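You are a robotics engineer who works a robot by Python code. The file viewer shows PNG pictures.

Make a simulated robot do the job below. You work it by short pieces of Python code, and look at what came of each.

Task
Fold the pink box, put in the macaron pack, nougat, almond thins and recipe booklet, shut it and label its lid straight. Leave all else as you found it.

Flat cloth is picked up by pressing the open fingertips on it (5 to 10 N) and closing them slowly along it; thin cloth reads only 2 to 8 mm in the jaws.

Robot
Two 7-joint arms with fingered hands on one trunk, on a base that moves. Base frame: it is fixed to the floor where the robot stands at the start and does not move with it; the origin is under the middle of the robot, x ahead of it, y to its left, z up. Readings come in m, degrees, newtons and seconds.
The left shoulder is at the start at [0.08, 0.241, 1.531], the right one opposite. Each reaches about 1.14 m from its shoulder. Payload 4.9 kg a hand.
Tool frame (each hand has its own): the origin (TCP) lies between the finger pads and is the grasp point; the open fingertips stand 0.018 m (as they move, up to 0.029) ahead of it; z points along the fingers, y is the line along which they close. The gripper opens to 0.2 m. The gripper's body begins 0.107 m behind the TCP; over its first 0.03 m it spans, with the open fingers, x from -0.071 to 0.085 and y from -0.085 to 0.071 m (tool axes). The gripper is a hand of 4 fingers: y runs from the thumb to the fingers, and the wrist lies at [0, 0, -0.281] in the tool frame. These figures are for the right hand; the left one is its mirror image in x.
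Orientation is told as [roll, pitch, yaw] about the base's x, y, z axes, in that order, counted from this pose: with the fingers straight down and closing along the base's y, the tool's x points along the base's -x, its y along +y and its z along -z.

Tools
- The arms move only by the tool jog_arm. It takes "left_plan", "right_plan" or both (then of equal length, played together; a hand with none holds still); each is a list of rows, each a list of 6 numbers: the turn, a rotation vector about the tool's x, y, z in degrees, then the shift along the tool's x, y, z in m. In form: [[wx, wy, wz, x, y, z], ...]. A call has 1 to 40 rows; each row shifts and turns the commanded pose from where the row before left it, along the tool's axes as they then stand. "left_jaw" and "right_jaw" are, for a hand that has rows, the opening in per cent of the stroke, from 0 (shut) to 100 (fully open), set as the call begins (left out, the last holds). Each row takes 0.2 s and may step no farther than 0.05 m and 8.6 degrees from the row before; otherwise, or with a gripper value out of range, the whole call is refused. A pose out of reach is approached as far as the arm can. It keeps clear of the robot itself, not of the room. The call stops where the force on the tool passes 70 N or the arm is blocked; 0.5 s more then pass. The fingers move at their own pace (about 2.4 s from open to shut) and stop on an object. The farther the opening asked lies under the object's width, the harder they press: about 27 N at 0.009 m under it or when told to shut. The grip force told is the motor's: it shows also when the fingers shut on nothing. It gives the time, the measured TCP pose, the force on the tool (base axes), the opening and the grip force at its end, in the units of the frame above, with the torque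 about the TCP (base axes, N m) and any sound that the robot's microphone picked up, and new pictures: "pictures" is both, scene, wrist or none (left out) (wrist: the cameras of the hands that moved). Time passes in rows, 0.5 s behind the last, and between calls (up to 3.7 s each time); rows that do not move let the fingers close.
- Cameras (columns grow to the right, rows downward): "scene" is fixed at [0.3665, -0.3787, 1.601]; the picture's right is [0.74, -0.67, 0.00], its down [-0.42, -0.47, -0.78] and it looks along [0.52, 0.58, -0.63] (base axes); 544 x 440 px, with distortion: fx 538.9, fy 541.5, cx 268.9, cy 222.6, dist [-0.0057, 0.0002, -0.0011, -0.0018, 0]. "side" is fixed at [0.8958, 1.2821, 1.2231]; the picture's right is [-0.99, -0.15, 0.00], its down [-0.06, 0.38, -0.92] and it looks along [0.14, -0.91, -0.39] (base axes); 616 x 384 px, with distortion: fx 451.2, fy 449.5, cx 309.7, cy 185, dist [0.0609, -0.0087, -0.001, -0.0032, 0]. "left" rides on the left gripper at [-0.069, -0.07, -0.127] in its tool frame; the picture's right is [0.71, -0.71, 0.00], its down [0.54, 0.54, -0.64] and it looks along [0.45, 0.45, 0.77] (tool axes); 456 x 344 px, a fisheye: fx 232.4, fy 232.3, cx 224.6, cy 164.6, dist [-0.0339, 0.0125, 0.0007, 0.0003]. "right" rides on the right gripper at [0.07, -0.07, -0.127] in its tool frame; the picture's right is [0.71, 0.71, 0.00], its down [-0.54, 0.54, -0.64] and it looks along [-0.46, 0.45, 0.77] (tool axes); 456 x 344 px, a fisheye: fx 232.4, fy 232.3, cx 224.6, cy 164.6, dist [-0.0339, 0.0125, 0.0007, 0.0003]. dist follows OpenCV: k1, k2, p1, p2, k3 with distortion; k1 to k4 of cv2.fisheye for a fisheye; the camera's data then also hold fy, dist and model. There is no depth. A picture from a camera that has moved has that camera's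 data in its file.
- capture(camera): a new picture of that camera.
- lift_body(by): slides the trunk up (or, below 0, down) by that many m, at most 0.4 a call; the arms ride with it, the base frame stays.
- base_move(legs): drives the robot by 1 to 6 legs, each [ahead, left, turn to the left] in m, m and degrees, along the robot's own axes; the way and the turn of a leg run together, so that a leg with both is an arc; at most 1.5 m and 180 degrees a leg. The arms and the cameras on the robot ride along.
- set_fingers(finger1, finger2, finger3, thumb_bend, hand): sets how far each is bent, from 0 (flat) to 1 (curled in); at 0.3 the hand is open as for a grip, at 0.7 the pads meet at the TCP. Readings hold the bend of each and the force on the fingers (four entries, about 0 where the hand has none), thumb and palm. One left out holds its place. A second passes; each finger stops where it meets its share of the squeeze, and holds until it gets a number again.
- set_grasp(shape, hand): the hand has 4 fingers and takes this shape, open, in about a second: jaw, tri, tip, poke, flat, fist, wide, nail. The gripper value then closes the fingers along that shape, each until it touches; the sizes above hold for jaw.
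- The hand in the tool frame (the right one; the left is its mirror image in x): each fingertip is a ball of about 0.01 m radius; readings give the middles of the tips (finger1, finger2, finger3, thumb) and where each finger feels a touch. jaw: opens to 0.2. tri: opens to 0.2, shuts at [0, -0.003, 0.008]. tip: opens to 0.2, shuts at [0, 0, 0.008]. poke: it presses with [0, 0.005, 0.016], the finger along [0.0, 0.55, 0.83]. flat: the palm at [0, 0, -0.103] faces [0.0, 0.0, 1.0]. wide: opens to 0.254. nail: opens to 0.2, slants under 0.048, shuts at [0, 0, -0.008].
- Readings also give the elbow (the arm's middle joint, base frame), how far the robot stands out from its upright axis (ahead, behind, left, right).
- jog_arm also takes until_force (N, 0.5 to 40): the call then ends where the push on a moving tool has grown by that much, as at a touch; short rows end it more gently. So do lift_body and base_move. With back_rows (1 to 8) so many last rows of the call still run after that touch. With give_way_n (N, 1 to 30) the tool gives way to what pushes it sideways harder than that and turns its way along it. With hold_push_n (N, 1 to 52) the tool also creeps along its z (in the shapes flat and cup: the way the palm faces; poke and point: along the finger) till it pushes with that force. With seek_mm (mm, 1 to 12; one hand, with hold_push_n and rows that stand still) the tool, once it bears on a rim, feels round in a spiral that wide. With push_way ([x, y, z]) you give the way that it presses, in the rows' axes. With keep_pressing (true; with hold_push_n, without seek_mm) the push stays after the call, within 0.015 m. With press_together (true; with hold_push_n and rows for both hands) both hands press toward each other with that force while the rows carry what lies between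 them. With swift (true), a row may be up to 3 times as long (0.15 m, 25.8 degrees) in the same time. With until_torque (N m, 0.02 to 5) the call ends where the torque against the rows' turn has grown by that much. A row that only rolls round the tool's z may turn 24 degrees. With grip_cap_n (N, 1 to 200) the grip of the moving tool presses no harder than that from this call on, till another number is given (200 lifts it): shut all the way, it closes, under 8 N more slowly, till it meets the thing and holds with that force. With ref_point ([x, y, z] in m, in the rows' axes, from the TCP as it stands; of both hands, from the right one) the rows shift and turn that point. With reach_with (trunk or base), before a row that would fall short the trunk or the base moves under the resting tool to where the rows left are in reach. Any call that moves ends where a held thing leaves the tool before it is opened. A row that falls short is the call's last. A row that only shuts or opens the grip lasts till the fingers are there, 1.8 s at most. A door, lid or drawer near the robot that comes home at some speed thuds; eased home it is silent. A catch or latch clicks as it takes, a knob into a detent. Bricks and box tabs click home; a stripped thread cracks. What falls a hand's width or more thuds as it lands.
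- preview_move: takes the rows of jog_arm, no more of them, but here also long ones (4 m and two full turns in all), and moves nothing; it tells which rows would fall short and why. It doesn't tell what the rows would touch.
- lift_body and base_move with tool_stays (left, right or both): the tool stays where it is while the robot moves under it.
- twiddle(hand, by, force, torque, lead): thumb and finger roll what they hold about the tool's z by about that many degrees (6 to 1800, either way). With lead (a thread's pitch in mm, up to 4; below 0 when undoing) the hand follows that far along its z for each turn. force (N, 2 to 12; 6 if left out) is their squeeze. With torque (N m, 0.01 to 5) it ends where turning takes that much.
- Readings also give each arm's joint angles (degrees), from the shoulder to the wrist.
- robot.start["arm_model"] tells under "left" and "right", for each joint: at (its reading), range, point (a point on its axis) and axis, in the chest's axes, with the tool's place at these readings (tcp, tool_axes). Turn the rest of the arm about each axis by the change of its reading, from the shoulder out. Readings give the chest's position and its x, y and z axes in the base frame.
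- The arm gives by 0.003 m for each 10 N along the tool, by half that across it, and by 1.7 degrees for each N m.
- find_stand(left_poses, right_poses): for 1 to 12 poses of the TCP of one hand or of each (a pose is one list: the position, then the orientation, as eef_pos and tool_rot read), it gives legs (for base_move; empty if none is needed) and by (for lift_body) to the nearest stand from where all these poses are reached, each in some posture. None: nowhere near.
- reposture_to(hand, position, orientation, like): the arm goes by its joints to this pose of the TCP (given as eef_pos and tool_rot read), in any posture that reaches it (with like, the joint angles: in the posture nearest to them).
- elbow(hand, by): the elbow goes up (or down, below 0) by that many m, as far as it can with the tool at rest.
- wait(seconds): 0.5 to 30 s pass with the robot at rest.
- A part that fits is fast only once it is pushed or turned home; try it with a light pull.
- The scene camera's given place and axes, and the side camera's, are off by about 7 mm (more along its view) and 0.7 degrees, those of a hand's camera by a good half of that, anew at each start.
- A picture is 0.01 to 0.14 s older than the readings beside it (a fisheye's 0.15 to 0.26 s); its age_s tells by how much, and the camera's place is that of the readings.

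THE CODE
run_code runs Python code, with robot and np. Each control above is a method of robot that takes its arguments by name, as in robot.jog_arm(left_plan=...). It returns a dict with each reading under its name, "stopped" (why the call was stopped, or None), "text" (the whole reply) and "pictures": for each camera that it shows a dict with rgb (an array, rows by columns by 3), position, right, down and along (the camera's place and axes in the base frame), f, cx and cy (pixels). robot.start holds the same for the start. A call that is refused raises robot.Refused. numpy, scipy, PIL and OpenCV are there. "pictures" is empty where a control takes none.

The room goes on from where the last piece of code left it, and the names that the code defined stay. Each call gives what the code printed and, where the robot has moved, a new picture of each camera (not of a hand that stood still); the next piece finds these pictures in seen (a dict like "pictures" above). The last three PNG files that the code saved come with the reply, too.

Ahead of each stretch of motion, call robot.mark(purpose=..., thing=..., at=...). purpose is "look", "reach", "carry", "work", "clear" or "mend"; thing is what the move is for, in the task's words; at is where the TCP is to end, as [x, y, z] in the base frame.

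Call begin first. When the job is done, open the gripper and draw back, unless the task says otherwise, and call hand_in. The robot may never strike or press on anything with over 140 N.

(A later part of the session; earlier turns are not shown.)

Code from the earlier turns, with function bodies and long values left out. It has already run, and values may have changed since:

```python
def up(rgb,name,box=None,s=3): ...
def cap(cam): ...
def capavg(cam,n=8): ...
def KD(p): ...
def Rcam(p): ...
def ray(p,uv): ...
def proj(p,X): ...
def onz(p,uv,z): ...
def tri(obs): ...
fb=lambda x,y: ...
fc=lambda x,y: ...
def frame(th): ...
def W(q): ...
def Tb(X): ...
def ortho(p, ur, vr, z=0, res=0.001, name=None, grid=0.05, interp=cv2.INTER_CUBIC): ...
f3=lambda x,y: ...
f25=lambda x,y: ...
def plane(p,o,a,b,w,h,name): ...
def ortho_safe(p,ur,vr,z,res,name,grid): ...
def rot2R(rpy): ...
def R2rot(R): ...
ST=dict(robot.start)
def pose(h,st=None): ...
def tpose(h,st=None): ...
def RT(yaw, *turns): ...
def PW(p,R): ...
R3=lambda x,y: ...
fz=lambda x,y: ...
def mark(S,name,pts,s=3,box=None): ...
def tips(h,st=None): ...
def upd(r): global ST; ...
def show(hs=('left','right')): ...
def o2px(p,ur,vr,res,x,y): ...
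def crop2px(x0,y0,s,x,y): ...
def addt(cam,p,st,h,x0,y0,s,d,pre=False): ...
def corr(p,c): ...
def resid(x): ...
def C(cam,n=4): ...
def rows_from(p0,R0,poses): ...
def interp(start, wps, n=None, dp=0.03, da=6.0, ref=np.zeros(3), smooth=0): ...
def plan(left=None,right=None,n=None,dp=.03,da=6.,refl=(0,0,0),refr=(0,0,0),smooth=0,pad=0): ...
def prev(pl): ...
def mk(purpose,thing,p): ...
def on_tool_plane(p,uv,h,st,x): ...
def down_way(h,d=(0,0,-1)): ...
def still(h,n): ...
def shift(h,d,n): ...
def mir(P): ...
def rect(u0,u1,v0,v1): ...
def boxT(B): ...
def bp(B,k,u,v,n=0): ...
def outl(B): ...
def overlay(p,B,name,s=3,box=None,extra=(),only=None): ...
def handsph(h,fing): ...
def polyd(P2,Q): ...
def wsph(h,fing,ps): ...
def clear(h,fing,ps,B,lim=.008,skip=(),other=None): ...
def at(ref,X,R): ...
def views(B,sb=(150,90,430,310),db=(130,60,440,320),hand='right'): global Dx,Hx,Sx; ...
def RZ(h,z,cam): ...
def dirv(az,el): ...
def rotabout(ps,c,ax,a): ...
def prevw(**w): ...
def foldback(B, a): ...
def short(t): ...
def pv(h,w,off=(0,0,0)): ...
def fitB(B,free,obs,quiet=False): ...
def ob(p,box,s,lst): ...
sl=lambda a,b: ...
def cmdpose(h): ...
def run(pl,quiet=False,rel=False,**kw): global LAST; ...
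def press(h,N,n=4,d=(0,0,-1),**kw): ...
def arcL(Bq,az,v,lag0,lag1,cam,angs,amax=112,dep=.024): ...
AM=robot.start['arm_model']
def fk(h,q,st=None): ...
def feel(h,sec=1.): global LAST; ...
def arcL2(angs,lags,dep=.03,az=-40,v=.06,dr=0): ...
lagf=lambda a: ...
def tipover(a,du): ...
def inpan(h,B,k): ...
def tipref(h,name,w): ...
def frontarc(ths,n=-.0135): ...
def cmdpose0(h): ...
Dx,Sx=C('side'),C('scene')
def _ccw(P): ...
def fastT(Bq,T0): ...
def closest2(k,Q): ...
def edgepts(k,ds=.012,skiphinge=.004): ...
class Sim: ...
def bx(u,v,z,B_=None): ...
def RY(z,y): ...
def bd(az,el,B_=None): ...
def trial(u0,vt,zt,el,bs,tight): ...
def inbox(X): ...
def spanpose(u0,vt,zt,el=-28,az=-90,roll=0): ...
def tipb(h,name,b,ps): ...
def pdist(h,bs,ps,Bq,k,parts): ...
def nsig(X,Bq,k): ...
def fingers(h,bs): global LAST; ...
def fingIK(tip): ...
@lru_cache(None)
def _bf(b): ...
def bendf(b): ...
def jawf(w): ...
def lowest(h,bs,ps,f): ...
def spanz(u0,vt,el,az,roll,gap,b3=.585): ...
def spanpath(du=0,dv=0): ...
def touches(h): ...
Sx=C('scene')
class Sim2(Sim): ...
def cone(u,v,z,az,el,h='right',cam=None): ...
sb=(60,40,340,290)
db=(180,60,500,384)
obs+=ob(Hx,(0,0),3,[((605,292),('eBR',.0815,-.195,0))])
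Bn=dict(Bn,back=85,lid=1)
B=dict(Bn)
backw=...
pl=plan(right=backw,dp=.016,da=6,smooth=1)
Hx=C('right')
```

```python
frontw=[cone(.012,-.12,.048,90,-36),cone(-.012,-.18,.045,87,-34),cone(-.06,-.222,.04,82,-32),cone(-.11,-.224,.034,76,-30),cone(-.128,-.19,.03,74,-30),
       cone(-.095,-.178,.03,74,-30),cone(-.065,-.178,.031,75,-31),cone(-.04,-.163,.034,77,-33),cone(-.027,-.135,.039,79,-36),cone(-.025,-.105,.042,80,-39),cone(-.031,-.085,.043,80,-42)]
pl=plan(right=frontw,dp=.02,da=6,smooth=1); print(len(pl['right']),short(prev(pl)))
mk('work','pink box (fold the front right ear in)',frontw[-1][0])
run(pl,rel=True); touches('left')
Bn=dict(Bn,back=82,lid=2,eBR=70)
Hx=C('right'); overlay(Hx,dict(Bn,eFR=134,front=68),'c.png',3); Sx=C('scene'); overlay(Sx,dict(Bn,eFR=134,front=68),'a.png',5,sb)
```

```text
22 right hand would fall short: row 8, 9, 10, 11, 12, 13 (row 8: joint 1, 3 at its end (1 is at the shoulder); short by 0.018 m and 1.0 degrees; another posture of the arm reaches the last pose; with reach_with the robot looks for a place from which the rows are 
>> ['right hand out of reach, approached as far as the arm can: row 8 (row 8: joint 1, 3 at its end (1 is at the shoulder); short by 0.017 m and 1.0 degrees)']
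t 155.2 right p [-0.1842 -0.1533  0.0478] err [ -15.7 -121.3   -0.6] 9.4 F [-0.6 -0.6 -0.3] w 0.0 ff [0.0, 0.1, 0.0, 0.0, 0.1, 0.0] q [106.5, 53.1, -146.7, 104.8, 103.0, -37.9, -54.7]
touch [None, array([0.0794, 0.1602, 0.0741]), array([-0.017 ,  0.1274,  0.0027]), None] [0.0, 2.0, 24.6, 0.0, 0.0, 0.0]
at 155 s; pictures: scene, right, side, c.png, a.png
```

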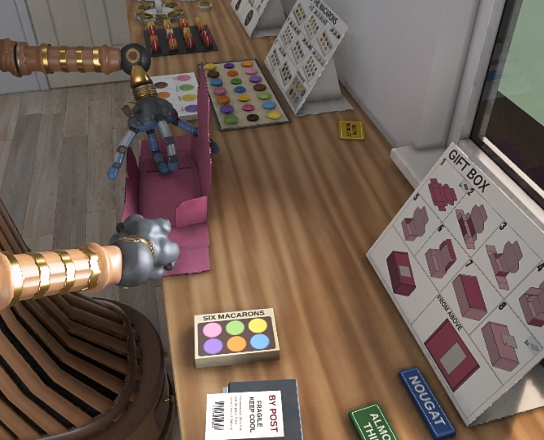

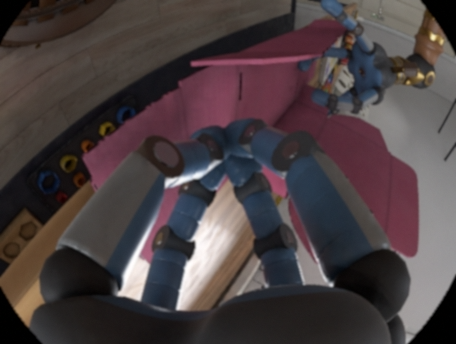

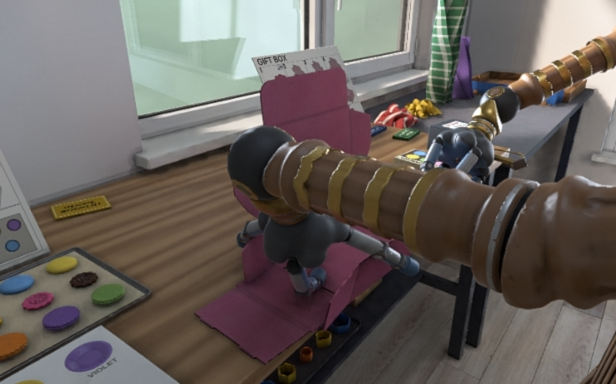

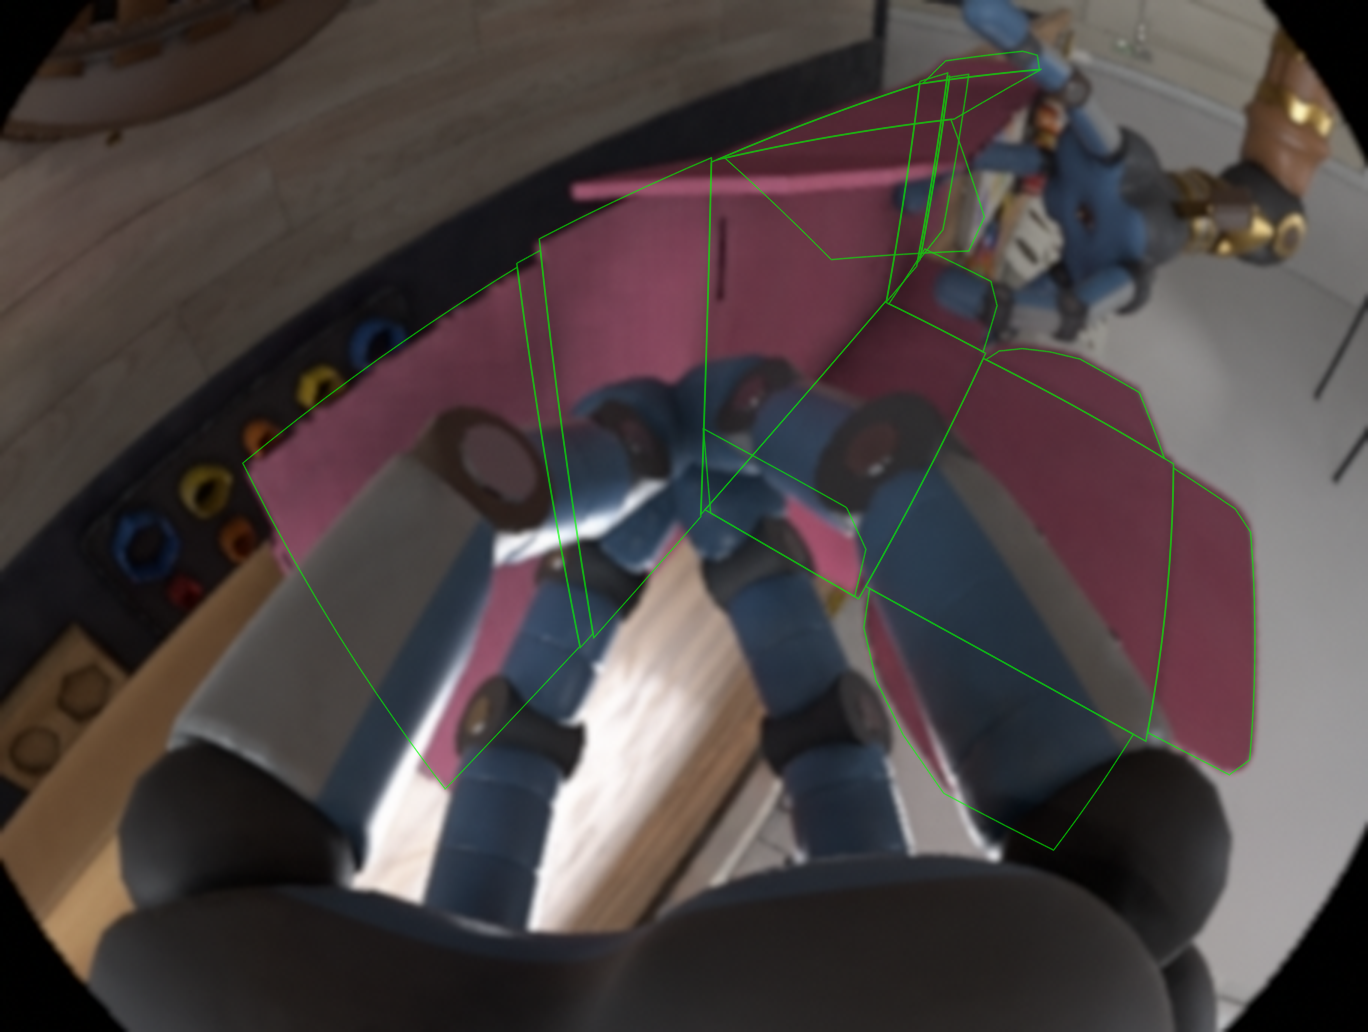

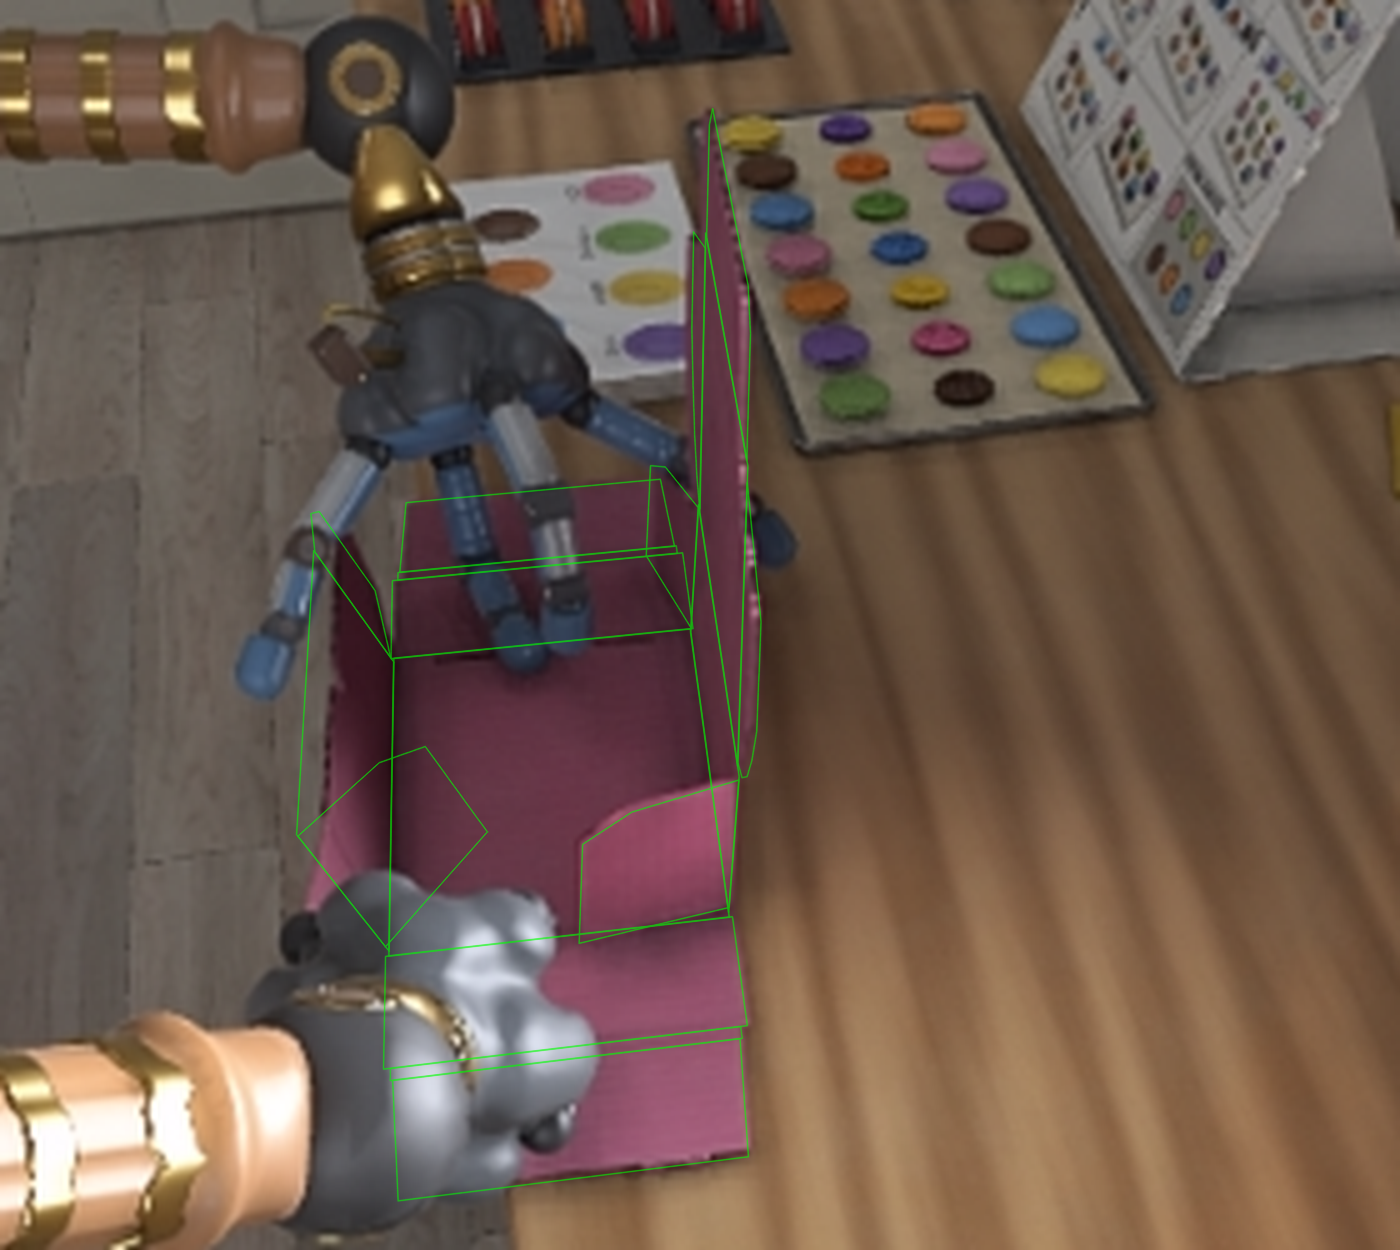

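```python
print(Tb(np.array(ST['right_elbow'])),Tb(np.array(ST['left_elbow'])),ST['chest position'],ST['chest axes'],ST['trunk travel left (down, up)'])
print(AM['right']['range']); print(tpose('right'))
```

```text
[-0.5094 -0.5671  0.4344] [-0.5715  0.3579  0.3184] [0.5485, 0.724, 1.5316] [[0.8772, -0.4801, 0.0005], [0.4801, 0.8772, 0.0008], [-0.0009, -0.0005, 1.0]] [-0.549, 0.291]
[[-107.0, 107.0], [-66.0, 124.0], [-147.0, 147.0], [2.0, 147.0], [-164.0, 164.0], [-115.0, 115.0], [-172.0, 172.0]]
(array([-0.1842, -0.1533,  0.0478]), array([[-0.6724,  0.727 ,  0.1389],
       [ 0.485 ,  0.291 ,  0.8247],
       [ 0.5592,  0.6219, -0.5483]]))
at 155 s; pictures: none, as the robot has not moved
```

```python
Bn=dict(Bn,eBR=72,eFR=72,front=76)
def flapcone(c1,u,r,az,el,h='right',off=.021):
    sg=-1 if h=='right' else 1; a=np.radians(c1); v=sg*(.1235+r*np.cos(a)+off*np.sin(a)); z=.001+r*np.sin(a)-off*np.cos(a)
    return cone(u,v,z,az if h=='right' else -az,el,h)
def forkpose(v,z,el,w,u=-.004,az=90,h='right',up_=False):
    # (v,z): middle between the two lower/outer fingertips
    sg=-1 if h=='right' else 1; R=RZ(h,bd(-sg*az,el),bd(180-sg*(az-90),0)); d=(w/2+.0105)*.7071
    e=np.cross(R[:,2],bd(180-sg*(az-90),0))*(-sg); e/=np.linalg.norm(e)   # from the outer pair to the inner pair
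    return at([0,0,.008],bx(u,sg*v,z)+e*d,R)
fl=[cone(-.115,-.27,-.01,55,-10),flapcone(-1,-.068,.135,55,-8),flapcone(12,-.066,.135,57,-8),flapcone(28,-.055,.135,62,-8),flapcone(45,-.035,.132,70,-8)]
fk2=[forkpose(.185,.052,-8,.085,u=-.02,az=78),forkpose(.143,.054,-8,.085,az=85)]+[forkpose(.138,z,el,.085) for z,el in((.053,-25),(.051,-45),(.048,-65),(.044,-85))]
for ps in fk2: print(inbox(ps[0]),inbox(tipb('right','f1',.53,ps)),inbox(tipb('right','f2',.53,ps)),inbox(tipb('right','f3',.53,ps)),inbox(tipb('right','th',.53,ps)))
allw=frontw[2:]+[cone(-.03,-.12,.055,78,-40),cone(-.06,-.2,.06,70,-30),cone(-.115,-.26,.035,60,-18)]+fl+fk2
for off in((0,0,0),(.08,0,0),(.14,0,0),(.2,0,0),(.14,.08,0),(.14,0,.1),(.2,0,.1)):
    print(off,pv('right',allw,off))
```

```text
[-0.0206 -0.1876  0.0902] [-0.0544 -0.1673  0.1261] [ 0.0186 -0.1828  0.1261] [ 0.0165 -0.1929  0.0522] [-0.0566 -0.1774  0.0522]
[-0.0042 -0.1457  0.0922] [-0.0403 -0.1296  0.1281] [ 0.0341 -0.1361  0.1281] [ 0.0332 -0.1464  0.0542] [-0.0412 -0.1399  0.0542]
[-0.004  -0.1294  0.0903] [-0.0413 -0.1066  0.1209] [ 0.0333 -0.1066  0.1209] [ 0.0333 -0.1381  0.0532] [-0.0413 -0.1381  0.0532]
[-0.004  -0.1172  0.0832] [-0.0413 -0.0853  0.104 ] [ 0.0333 -0.0853  0.104 ] [ 0.0333 -0.138   0.0513] [-0.0413 -0.138   0.0513]
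[-0.004  -0.1074  0.0711] [-0.0413 -0.0703  0.0798] [ 0.0333 -0.0703  0.0798] [ 0.0333 -0.138   0.0483] [-0.0413 -0.138   0.0483]
[-0.004  -0.1014  0.0552] [-0.0413 -0.0635  0.0507] [ 0.0333 -0.0635  0.0507] [ 0.0333 -0.1379  0.0442] [-0.0413 -0.1379  0.0442]
(0, 0, 0) (13, 'right hand would fall short: row 1, 2, 3, 4, 5, 6, 7, 8, 9 (row 1: joint 1, 3 at its end (1 is at the shoulder); short by 0.08 m and 8.0 degrees; another posture of the arm reaches the last pose; with reach_with the robot looks for a place from which the rows ')
(0.08, 0, 0) (13, 'right hand would fall short: row 2, 5, 6, 7, 8 (row 2: joint 1, 3 at its end (1 is at the shoulder); short by 0.047 m and 3.0 degrees; another posture of the arm reaches the last pose; with reach_with the robot looks for a place from which the rows are in reac')
(0.14, 0, 0) (14, 'right hand would fall short: row 7, 8 (row 7: joint 1, 3 at its end (1 is at the shoulder); short by 0.072 m and 18.0 degrees; another posture of the arm reaches the last pose; with reach_with the robot looks for a place from which the rows are in reach)')
(0.2, 0, 0) (14, 'every row is in reach')
(0.14, 0.08, 0) (14, 'right hand would fall short: row 6, 7, 8 (row 6: joint 1, 3 at its end (1 is at the shoulder); short by 0.016 m and 3.0 degrees; another posture of the arm reaches the last pose; with reach_with the robot looks for a place from which the rows are in reach)')
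(0.14, 0, 0.1) (14, 'right hand would fall short: row 7, 8 (row 7: joint 1, 3 at its end (1 is at the shoulder); short by 0.052 m and 12.0 degrees; another posture of the arm reaches the last pose; with reach_with the robot looks for a place from which the rows are in reach)')
(0.2, 0, 0.1) (14, 'every row is in reach')
at 155 s; pictures: scene, side
```

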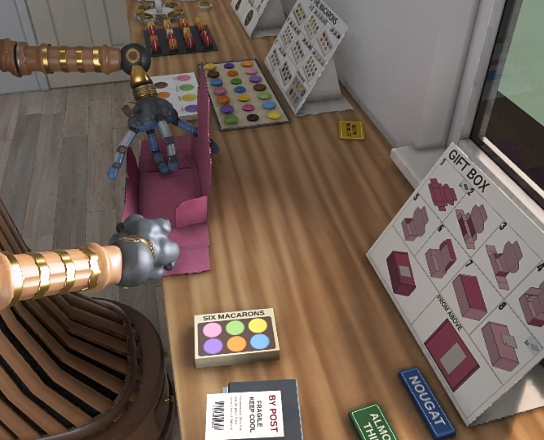

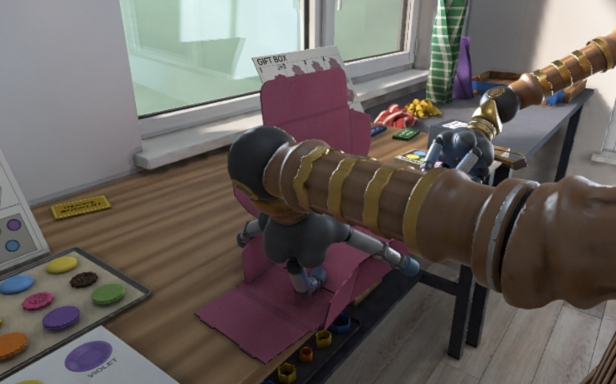

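```python
pLs,pRs=tpose('left'),tpose('right')
print(pv('left',[pLs],(.21,0,0)))
mk('reach','pink box (stand back for the side walls)',pRs[0])
LAST=upd(robot.base_move(legs=[[-.21,0,0]],tool_stays='both'))
show(); print(LAST['text'][-600:]); print(tpose('left')[0]-pLs[0],tpose('right')[0]-pRs[0]); touches('left')
Bv=dict(Bn,eFR=-9)
views(Bv,sb=(60,40,340,290),db=(180,60,500,384),hand='right')
```

```text
(3, 'every row is in reach')
t 160.3 stopped: None | sound: []
left p [-0.1234  0.1415  0.035 ] z [ 0.14  -0.613 -0.778] y [ 0.957  0.286 -0.053] F [-7.2  4.5 25.9] w 0.1343 ff [0.0, 1.9, 24.4, 0.0, 0.0, 0.0] q [-31.4, 5.6, 43.5, 86.9, 35.1, -90.3, 5.9]
right p [-0.1794 -0.1524  0.0487] z [ 0.135  0.826 -0.548] y [0.727 0.293 0.621] F [ 0.4 -0.1 -0.1] w 0.0 ff [0.0, 0.0, 0.0, 0.1, 0.1, 0.0] q [80.5, 43.9, -118.2, 84.4, 107.2, -47.8, -50.6]
rce: 27.2
right_shape: jaw
right_bend: [0.69, 0.7, 0.69, 0.7]
right_finger forces: [0.0, 0.0, 0.0, 0.1, 0.1, 0.0]
right_fingertips: [[0.0113, 0.0015, 0.0097], [0.0005, 0.0092, 0.0094], [-0.01, 0.0023, 0.009], [-0.0005, -0.0061, 0.0073]]
right_joint angles: [80.5, 43.9, -118.2, 84.4, 107.2, -47.8, -50.6]
right_elbow: [0.2608, 0.283, 1.1951]
trunk travel left (down, up): [-0.549, 0.291]
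robot x, y, heading: [0.3677, 0.8223, -28.4]
stands out: [0.747, 0.3, 0.373, 0.619]
chest position: [0.3694, 0.8209, 1.5313]
chest axes: [[0.8786, -0.4776, -0.0007], [0.4776, 0.8786, 0.0012], [0.0, -0.0014, 1.0]]
[ 0.0023 -0.     -0.0004] [0.0048 0.0009 0.0009]
touch [None, array([0.081 , 0.1616, 0.0744]), array([-0.0174,  0.1267,  0.0026]), None] [0.0, 1.9, 24.4, 0.0, 0.0, 0.0]
at 160 s; pictures: scene, right, side, a.png, b.png, c.png
```

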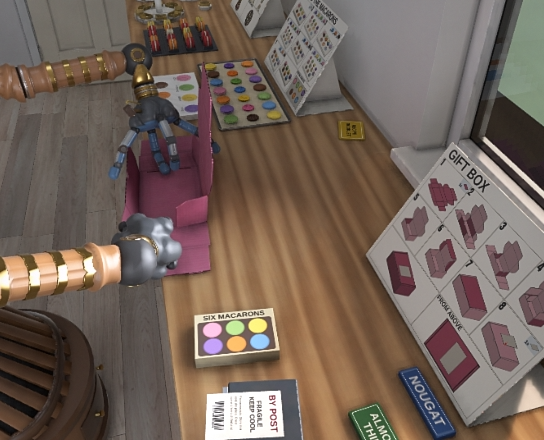

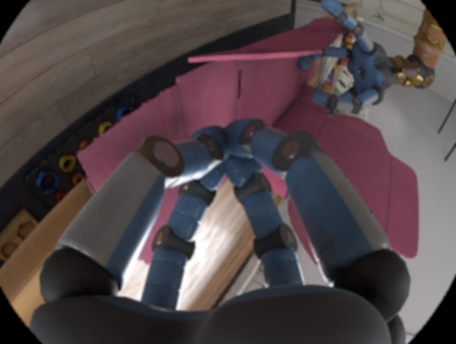

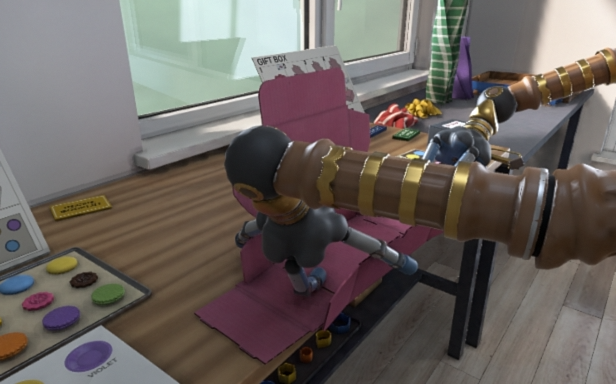

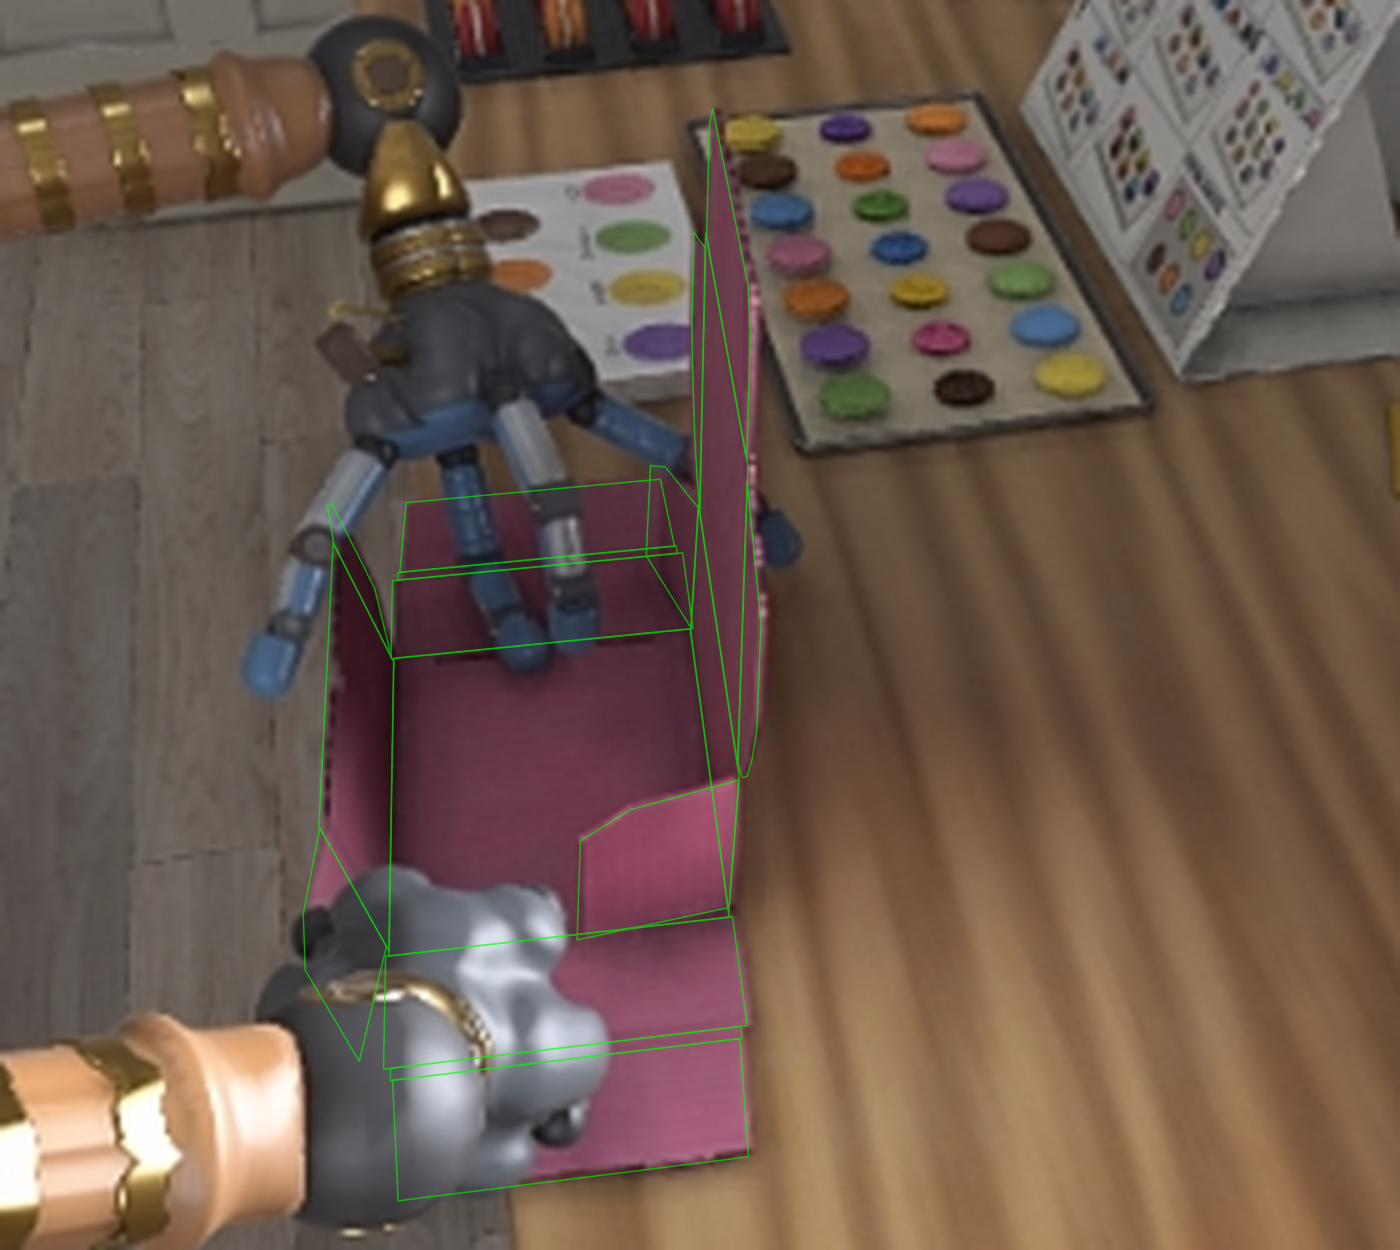

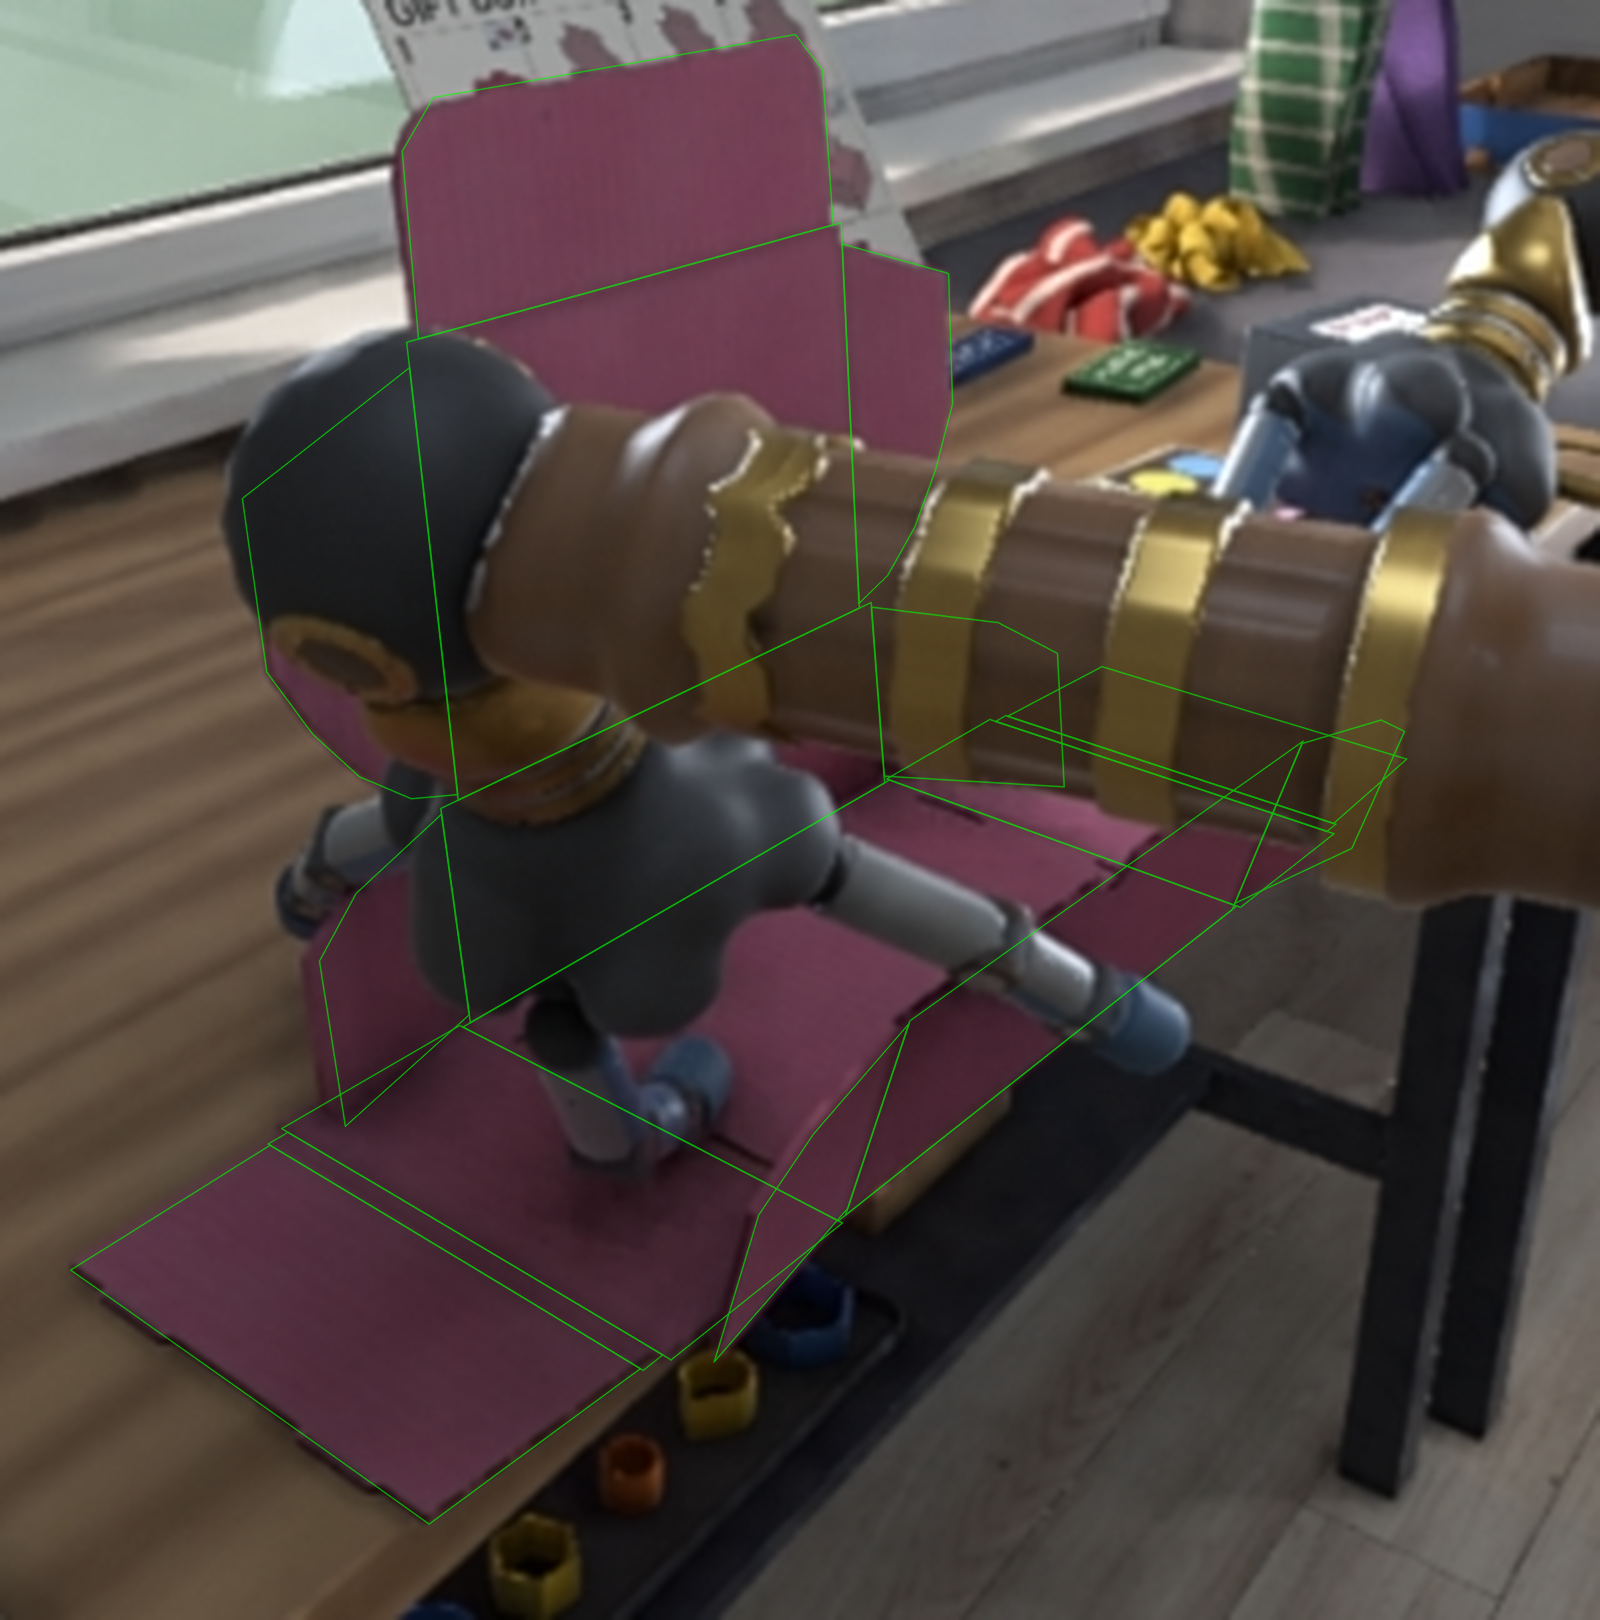

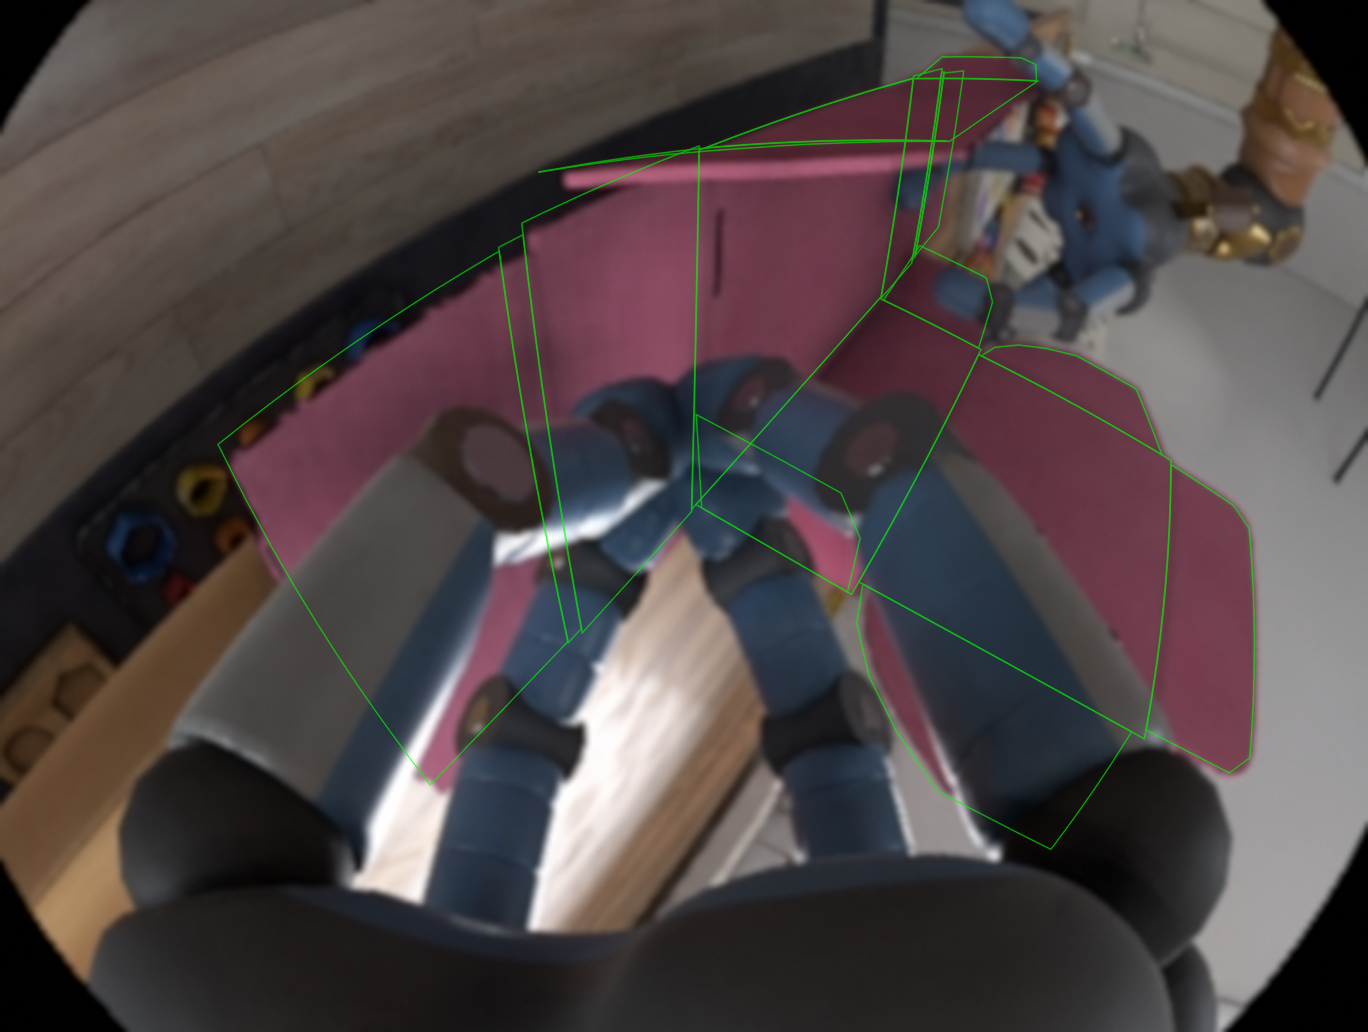

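```python
def go(pl,**kw):
    t=prev(pl); assert t.startswith('every row is in reach'),t[:400]
    return run(pl,**kw)
pl=plan(right=[cone(-.07,-.224,.04,81,-32)]+frontw[3:],dp=.02,da=6,smooth=1); print(len(pl['right']))
mk('work','pink box (fold the front right ear in)',frontw[-1][0])
go(pl,rel=True); touches('left')
Hx=C('right'); overlay(Hx,dict(Bn,eFR=134,front=68),'c.png',3); Sx=C('scene'); overlay(Sx,dict(Bn,eFR=134,front=68),'a.png',5,sb)
```

```text
15
t 164.3 right p [-0.1685 -0.0331  0.0469] err [-0.  -1.  -1.5] 0.2 F [ 0.7 -0.1 -0.7] w 0.0 ff [0.7, 0.0, 0.0, 0.0, 0.0, 0.0] q [65.2, 47.3, -122.4, 93.5, 80.6, -30.2, -14.2]
touch [None, array([0.0801, 0.1618, 0.074 ]), array([-0.0165,  0.1273,  0.002 ]), array([-0.1029,  0.0778,  0.0759])] [0.0, 1.8, 24.0, 0.0, 0.4, 0.1]
at 164 s; pictures: scene, right, side, c.png, a.png
```

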